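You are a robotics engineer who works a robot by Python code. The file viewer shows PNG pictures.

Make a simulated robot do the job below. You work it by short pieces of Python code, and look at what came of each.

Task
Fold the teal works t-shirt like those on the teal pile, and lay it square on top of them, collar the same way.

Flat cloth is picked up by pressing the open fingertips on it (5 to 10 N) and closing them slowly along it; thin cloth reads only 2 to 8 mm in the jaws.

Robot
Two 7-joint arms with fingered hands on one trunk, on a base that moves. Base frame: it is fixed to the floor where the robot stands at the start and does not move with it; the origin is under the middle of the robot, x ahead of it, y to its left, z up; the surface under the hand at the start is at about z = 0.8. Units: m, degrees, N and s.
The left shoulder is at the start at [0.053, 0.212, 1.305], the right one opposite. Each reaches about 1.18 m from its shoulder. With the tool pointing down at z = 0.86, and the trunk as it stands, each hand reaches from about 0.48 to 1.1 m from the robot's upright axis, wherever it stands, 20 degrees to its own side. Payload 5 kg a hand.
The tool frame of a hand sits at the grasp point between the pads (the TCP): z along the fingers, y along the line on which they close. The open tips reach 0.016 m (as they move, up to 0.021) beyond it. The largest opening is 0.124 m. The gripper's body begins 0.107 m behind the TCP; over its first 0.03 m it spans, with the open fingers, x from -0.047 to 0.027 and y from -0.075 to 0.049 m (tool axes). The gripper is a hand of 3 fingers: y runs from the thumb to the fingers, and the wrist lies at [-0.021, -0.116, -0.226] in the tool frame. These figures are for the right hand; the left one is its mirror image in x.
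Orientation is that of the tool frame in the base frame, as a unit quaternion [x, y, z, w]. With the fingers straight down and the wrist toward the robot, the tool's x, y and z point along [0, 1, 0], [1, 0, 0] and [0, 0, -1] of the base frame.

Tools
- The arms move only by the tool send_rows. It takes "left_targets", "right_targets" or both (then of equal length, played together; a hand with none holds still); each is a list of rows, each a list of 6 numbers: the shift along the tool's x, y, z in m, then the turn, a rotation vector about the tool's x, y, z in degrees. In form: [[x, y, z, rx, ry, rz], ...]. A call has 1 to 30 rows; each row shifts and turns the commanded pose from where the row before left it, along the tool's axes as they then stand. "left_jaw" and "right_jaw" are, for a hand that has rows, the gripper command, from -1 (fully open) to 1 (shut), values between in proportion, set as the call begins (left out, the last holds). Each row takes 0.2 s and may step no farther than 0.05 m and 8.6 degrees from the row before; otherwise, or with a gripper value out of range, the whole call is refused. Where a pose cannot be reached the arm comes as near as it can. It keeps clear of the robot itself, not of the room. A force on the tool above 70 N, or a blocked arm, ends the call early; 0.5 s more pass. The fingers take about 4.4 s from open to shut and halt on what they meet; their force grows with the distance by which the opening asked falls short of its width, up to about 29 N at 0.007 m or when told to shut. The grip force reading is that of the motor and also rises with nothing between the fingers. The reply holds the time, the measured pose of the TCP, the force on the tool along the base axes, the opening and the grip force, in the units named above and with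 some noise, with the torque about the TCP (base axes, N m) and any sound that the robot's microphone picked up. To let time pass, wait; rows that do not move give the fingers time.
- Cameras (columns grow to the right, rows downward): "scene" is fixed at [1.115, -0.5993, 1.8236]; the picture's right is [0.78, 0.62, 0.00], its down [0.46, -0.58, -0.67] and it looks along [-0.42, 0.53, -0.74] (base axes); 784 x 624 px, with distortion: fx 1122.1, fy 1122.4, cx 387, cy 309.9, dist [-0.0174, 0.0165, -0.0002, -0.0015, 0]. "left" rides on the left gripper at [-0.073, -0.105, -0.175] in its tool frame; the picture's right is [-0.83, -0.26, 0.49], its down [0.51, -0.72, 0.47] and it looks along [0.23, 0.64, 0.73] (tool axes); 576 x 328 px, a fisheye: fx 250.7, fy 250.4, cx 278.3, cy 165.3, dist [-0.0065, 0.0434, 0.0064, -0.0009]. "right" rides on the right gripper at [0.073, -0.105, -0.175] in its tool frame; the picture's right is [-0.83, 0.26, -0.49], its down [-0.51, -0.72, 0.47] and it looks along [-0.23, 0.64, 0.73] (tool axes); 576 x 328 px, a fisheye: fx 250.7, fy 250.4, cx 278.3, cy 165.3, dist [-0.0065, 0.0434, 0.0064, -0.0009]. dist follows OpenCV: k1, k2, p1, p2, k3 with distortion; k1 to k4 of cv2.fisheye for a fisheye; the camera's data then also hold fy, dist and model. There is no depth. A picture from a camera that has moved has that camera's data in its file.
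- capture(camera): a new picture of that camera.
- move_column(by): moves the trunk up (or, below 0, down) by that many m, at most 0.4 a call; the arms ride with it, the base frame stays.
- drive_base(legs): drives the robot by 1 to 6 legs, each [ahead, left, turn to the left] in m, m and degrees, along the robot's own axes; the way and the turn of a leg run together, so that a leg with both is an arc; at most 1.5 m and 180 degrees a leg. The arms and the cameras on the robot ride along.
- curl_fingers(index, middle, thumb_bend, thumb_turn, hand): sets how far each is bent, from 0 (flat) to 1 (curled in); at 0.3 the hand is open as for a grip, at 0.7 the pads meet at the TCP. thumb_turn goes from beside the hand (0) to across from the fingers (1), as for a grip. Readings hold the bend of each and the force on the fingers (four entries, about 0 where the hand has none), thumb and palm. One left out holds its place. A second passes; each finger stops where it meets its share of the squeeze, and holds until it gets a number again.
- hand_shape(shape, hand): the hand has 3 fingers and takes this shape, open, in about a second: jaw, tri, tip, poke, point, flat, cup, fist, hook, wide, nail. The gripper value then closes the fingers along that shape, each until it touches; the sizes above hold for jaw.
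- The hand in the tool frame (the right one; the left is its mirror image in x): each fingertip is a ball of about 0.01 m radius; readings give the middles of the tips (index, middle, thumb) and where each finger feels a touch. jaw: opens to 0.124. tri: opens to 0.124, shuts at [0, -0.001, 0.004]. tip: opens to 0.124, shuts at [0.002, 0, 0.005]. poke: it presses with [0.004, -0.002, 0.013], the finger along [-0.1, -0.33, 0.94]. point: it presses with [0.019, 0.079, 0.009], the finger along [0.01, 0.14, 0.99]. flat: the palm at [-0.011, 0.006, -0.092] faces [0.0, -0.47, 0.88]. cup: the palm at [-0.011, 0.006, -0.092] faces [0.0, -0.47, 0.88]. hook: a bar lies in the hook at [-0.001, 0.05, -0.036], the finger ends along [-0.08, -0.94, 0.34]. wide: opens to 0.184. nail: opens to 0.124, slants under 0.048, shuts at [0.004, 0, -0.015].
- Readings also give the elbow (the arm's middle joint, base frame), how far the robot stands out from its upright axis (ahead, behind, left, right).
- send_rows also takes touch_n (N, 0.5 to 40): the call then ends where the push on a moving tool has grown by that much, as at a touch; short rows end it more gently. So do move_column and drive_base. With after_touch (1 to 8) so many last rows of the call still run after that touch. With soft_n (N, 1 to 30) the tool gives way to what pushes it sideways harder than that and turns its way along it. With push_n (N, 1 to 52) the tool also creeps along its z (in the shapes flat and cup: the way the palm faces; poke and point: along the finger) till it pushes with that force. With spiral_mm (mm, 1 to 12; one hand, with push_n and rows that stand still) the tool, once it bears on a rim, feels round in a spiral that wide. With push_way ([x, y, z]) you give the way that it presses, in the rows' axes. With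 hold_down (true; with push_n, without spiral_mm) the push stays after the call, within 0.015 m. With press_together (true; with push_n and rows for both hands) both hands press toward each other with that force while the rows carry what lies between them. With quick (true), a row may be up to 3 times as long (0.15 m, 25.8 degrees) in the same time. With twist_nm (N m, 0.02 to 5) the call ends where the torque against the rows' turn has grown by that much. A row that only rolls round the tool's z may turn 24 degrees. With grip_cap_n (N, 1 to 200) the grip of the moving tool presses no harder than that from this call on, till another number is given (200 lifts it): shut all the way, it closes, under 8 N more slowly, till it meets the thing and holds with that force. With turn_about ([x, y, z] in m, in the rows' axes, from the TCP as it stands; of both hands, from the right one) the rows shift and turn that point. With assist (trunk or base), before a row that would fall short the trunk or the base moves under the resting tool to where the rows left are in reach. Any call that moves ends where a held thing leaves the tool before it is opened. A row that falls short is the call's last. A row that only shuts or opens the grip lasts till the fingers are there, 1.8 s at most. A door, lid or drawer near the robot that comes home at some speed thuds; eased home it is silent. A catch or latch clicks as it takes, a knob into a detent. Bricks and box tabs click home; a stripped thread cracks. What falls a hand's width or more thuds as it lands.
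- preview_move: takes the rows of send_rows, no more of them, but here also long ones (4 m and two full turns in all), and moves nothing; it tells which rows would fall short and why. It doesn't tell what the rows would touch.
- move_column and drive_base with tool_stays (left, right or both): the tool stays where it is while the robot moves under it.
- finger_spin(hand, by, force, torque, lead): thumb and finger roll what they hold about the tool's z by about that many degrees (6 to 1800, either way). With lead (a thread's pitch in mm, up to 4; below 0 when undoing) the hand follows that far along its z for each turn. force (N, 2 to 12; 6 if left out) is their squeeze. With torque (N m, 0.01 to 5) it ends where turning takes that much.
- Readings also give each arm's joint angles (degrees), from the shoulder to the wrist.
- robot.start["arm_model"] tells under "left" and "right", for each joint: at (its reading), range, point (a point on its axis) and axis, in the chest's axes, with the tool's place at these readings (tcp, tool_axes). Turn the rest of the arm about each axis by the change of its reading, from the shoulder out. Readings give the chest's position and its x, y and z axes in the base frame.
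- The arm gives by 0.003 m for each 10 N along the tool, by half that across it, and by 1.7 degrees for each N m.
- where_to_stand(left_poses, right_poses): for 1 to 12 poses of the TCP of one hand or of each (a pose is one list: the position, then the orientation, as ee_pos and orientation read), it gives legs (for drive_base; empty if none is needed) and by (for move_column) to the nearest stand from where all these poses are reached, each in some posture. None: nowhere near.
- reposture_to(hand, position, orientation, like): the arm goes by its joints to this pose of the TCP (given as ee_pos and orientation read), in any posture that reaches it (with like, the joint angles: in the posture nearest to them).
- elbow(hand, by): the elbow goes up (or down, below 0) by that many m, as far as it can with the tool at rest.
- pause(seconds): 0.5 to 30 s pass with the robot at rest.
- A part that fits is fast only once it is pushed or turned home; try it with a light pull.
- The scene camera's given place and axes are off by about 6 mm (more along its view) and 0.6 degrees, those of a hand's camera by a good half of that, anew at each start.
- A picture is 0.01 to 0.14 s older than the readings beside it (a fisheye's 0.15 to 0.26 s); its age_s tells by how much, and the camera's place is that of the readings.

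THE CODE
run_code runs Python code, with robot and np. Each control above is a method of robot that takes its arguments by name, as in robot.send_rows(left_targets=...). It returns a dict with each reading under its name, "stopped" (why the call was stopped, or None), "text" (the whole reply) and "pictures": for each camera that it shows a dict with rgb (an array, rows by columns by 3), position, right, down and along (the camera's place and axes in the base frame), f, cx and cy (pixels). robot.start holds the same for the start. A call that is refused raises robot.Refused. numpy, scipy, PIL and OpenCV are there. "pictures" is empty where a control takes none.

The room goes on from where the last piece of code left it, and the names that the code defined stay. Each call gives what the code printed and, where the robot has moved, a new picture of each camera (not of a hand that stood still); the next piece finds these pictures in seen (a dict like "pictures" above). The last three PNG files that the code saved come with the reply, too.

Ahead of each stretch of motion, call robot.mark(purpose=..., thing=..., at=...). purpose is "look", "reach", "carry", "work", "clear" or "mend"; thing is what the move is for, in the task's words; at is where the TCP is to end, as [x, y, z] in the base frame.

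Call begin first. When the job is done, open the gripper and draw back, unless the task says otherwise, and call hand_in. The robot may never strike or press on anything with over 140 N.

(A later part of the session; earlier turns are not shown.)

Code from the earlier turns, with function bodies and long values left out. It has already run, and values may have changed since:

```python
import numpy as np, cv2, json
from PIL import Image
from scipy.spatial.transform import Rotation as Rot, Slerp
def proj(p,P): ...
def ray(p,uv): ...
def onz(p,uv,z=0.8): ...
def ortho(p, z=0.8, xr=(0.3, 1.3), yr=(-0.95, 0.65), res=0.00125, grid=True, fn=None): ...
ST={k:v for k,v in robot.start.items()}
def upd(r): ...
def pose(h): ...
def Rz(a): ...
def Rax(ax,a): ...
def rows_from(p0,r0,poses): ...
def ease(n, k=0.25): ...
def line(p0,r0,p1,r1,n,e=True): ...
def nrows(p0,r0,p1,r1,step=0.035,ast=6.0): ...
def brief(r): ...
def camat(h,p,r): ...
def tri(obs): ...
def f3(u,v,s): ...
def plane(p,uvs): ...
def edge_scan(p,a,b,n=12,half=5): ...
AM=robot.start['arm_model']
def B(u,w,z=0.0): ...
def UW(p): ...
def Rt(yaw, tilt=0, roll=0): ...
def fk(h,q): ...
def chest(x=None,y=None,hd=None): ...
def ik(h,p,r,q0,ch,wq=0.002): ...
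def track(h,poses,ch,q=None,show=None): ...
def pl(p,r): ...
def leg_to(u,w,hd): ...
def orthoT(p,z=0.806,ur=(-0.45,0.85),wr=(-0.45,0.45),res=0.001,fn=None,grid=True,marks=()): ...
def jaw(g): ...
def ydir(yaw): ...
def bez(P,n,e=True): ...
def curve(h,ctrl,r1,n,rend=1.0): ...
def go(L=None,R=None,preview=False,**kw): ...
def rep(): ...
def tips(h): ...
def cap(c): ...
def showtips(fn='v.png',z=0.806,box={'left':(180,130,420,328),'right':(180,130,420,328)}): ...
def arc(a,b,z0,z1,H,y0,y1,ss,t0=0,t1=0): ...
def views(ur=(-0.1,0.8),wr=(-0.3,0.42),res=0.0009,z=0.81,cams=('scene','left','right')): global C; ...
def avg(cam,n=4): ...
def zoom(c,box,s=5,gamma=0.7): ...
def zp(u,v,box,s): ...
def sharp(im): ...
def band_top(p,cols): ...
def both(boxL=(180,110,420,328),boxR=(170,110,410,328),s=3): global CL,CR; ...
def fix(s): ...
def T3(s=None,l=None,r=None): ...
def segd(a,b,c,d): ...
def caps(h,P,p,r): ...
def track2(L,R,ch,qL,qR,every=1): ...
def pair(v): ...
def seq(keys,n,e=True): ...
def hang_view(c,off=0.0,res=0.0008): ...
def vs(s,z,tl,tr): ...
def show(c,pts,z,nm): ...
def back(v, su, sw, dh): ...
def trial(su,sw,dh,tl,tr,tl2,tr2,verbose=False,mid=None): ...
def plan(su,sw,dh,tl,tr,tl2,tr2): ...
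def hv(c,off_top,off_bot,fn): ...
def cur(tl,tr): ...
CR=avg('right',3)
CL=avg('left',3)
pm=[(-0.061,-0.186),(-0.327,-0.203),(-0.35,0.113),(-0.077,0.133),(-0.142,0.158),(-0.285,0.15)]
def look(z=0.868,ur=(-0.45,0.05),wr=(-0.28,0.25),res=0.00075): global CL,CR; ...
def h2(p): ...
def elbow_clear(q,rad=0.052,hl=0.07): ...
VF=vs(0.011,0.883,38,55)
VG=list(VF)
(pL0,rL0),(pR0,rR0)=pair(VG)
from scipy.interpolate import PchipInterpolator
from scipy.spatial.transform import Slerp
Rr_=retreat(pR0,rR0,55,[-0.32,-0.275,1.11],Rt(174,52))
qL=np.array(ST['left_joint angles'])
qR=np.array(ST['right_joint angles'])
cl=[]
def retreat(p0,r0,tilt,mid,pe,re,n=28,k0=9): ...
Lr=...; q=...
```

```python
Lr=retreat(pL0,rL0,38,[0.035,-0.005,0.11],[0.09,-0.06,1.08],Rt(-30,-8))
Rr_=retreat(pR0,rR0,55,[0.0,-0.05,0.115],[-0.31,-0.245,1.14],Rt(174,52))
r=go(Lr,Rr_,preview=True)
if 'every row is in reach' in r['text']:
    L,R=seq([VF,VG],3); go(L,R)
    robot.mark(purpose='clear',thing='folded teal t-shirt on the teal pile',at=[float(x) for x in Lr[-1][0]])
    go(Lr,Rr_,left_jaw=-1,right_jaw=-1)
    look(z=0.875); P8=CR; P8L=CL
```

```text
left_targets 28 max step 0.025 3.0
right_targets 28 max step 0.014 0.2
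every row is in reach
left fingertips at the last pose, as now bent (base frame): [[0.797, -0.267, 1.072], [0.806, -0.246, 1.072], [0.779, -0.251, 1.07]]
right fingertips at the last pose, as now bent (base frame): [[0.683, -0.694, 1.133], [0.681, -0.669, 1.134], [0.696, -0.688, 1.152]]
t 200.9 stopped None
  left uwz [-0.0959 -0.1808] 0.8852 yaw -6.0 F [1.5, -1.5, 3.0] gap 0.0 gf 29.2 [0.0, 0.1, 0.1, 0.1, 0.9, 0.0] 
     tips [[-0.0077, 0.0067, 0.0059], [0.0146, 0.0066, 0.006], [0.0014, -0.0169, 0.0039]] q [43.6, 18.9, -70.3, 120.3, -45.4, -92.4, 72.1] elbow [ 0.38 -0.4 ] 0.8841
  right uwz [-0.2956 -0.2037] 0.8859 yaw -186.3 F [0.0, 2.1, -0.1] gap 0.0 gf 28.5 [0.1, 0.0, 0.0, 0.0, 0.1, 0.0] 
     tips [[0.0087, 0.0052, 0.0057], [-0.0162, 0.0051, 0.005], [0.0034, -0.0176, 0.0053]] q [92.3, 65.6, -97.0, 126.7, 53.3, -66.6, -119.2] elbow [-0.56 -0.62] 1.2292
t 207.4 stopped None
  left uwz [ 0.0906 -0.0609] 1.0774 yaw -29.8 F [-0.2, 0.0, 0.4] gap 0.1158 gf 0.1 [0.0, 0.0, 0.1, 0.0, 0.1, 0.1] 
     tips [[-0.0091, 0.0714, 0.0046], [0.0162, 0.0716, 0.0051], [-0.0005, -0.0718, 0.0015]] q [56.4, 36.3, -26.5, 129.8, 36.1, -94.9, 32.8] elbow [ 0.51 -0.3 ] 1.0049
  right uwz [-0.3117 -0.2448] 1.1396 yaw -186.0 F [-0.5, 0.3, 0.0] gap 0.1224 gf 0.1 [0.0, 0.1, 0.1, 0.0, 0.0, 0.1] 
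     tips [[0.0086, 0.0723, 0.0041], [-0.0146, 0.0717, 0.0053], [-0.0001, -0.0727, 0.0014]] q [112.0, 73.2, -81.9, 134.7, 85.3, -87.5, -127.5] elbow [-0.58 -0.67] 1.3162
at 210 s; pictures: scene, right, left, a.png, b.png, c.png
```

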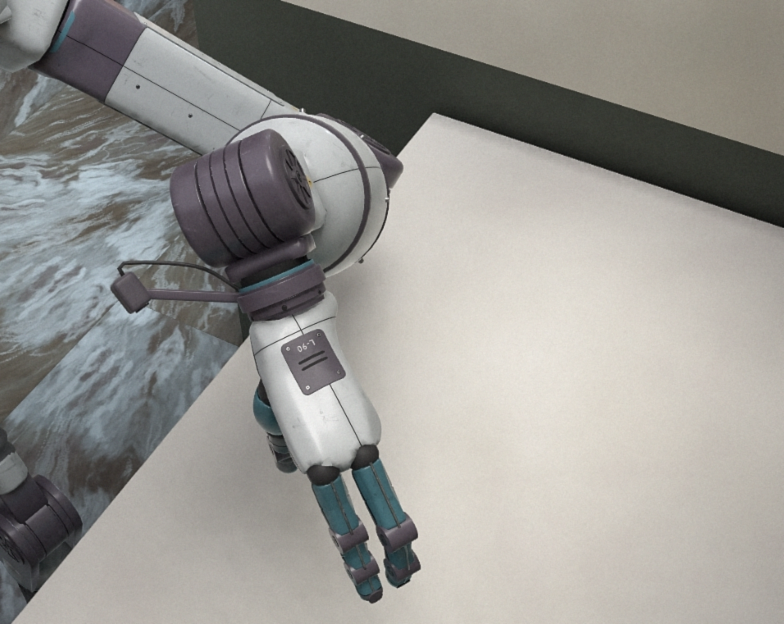

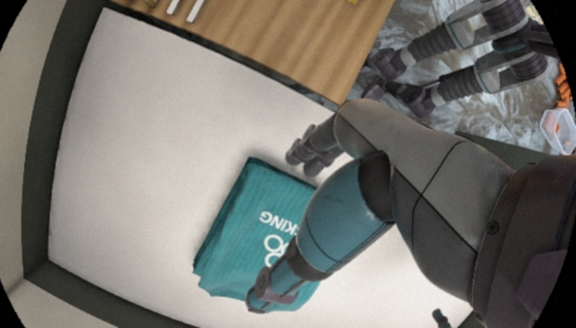

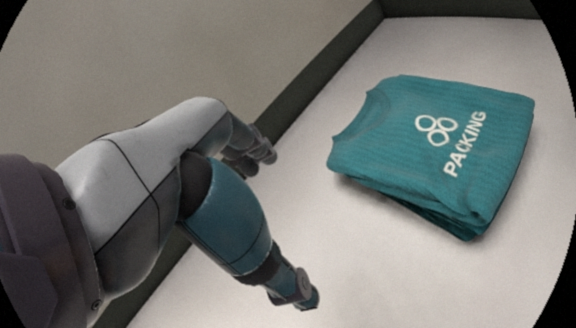

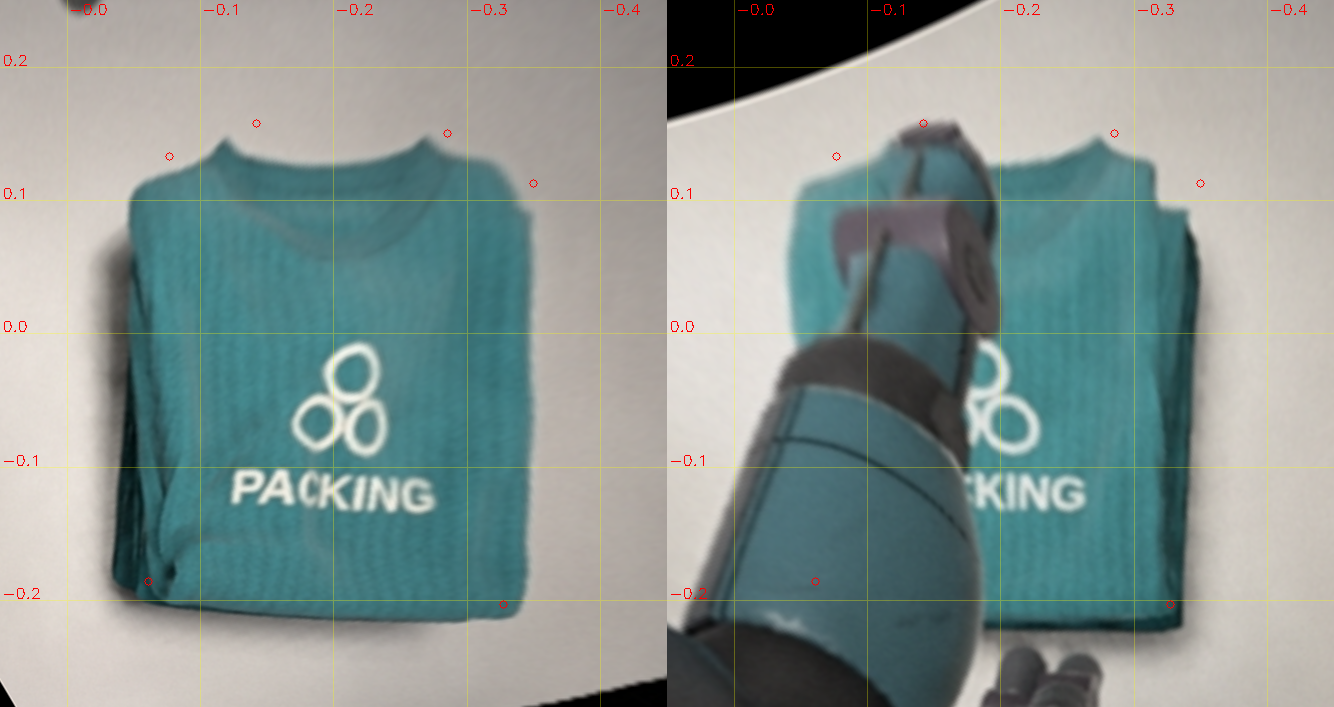

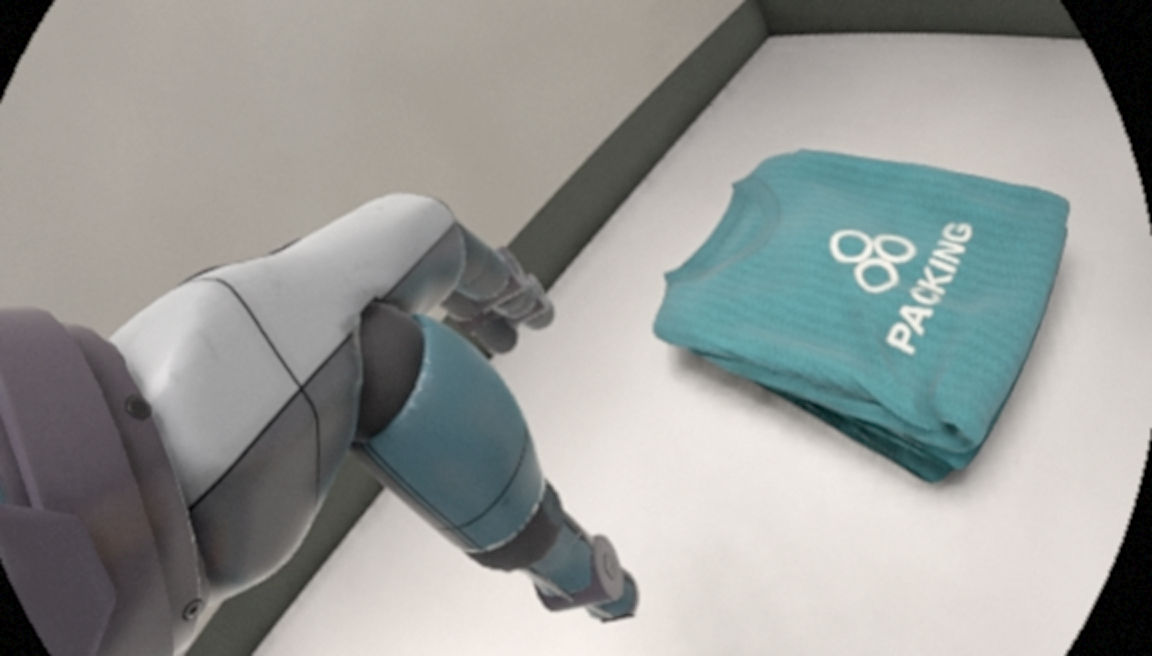

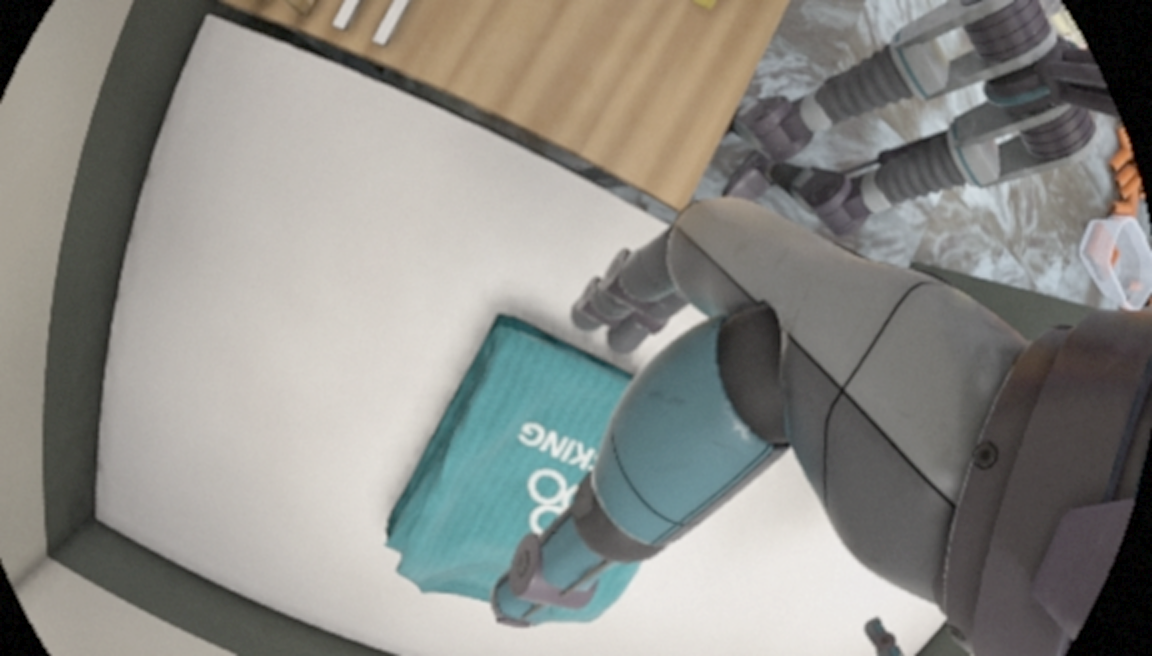

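```python
P8L=avg('left',6); P8=avg('right',6)
bL2=(315,62,545,252); bR2=(180,145,340,322)
Image.fromarray(zoom(P8L,bL2,6,0.8)).save('a.png'); Image.fromarray(zoom(P8,bR2,6,0.8)).save('b.png')
for k,(a,b) in {'neck R':((733,184),(421,591)),'ring R':((893,249),(549,488)),'G':((958,233),(530,434)),'corner NR':((1067,200),(503,330)),'shoulder R':((770,157),(398,570)),'hem R':((803,150),(388,545))}.items():
    X,e=tri([(P8L,h2(a)),(P8,h2(b))]); print(k,UW(X).round(4),X[2].round(4),e)
print('cams',UW(P8['position']),P8['position'][2],UW(P8L['position']),P8L['position'][2])
Image.fromarray(np.hstack([orthoT(P8L,z=0.882,ur=(-0.4,0.0),wr=(-0.25,0.2),res=0.0007),orthoT(P8L,z=0.85,ur=(-0.4,0.0),wr=(-0.25,0.2),res=0.0007,marks=pm)])).save('c.png')
```

```text
neck R [-0.2741  0.1512] 0.8687 [array([-0.1, -0. ]), array([ 0. , -0.1])]
ring R [-0.2098 -0.0762] 0.8898 [array([-0.1, -0.1]), array([ 0. , -0.1])]
G [-0.2544 -0.1237] 0.8827 [array([-0.4, -0.3]), array([ 0.2, -0.4])]
corner NR [-0.3254 -0.2099] 0.8842 [array([-0.2, -0.1]), array([ 0.1, -0.2])]
shoulder R [-0.3142  0.1139] 0.8843 [array([-0.1, -0.1]), array([ 0. , -0.1])]
hem R [-0.3371  0.0807] 0.8827 [array([-0.5, -0.4]), array([ 0.3, -0.6])]
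cams [-0.37756136 -0.32606918] 1.3302 [ 0.09204909 -0.20868149] 1.2356
at 216 s; pictures: a.png, b.png, c.png
```

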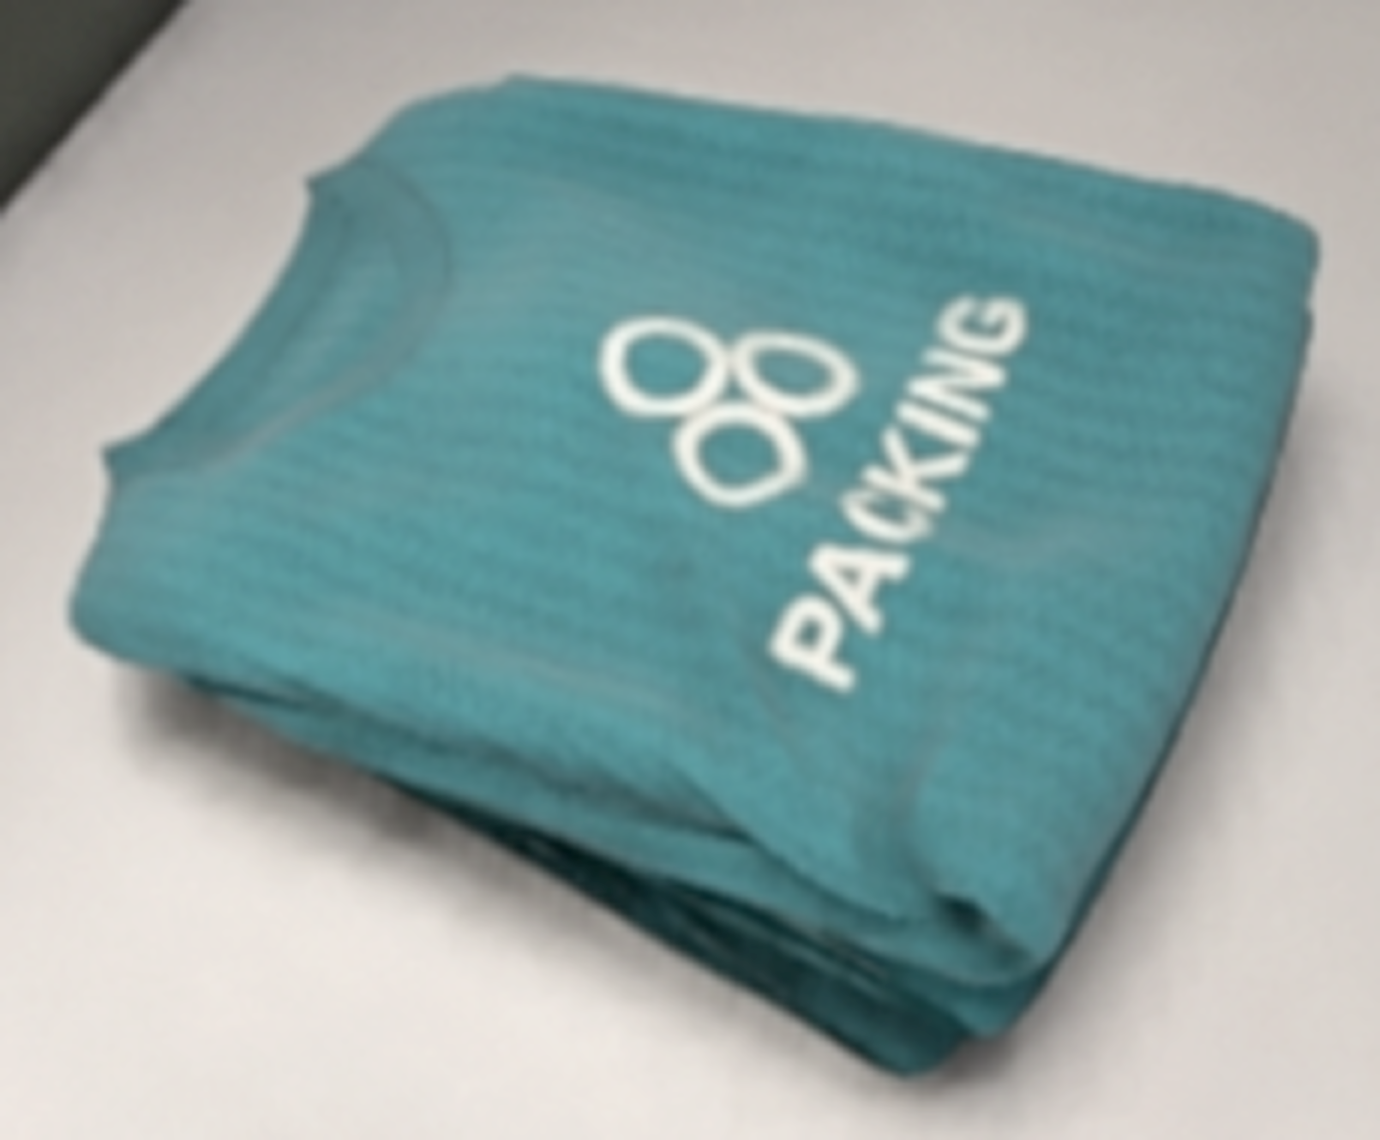

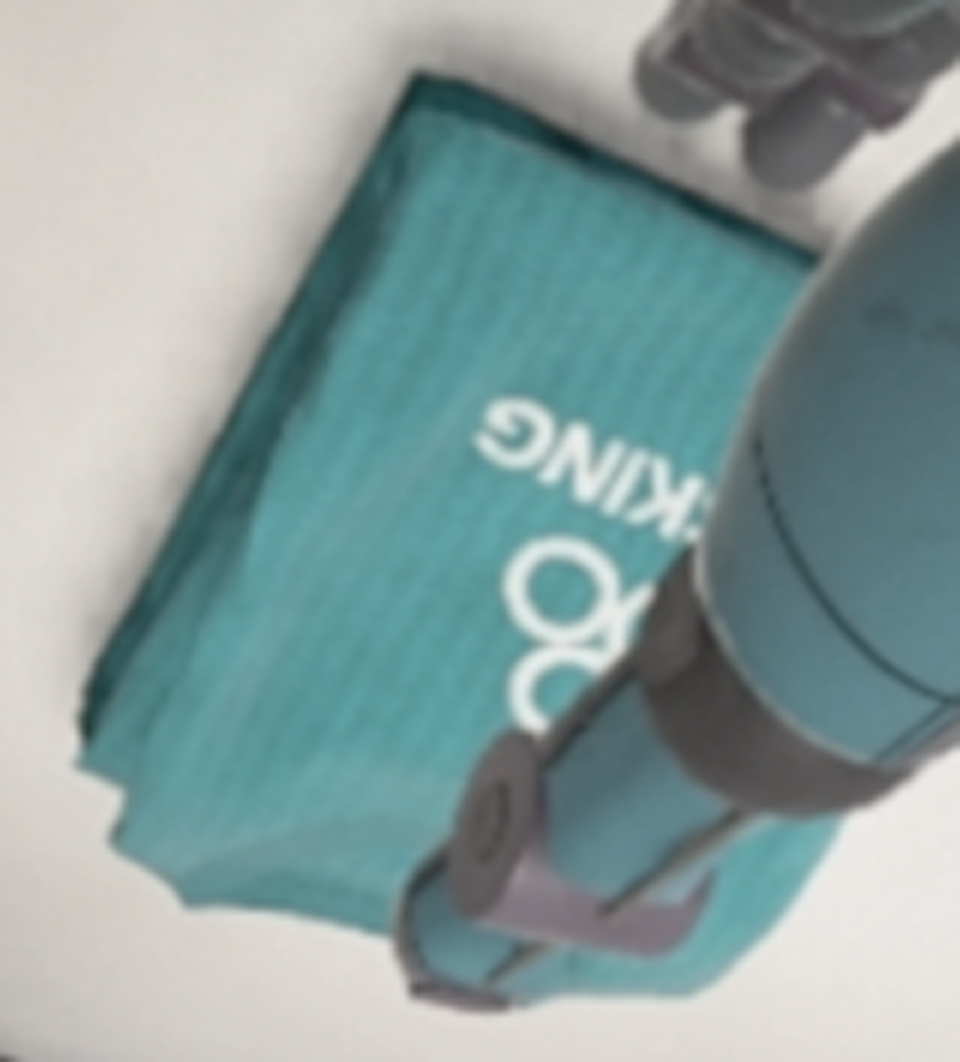

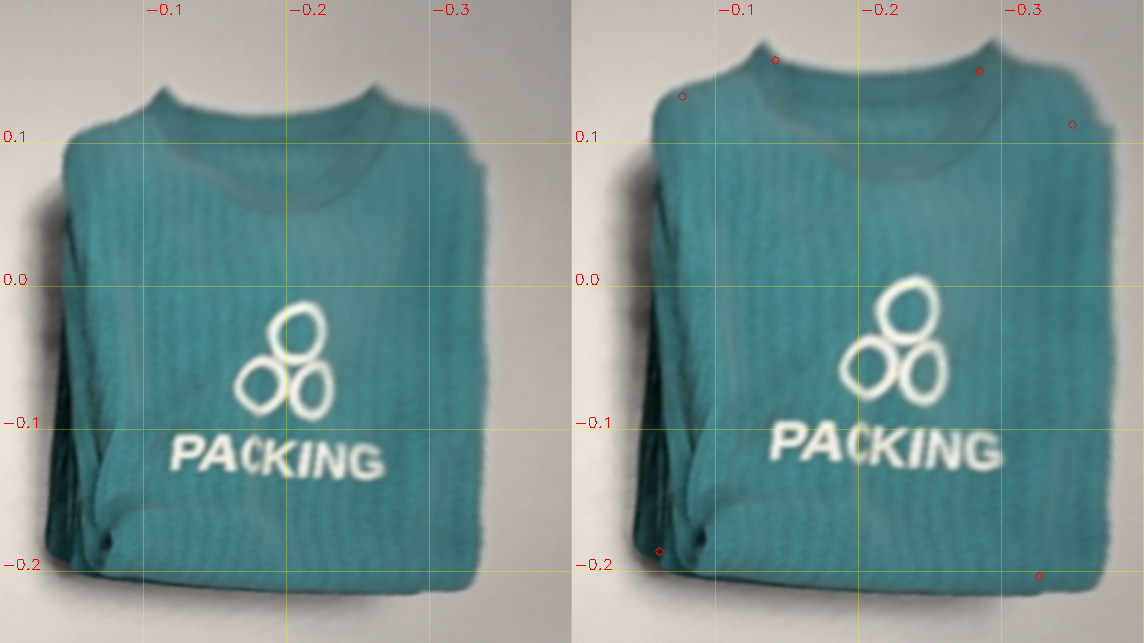

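Request:
hand_in()

```text
Handed in.
```

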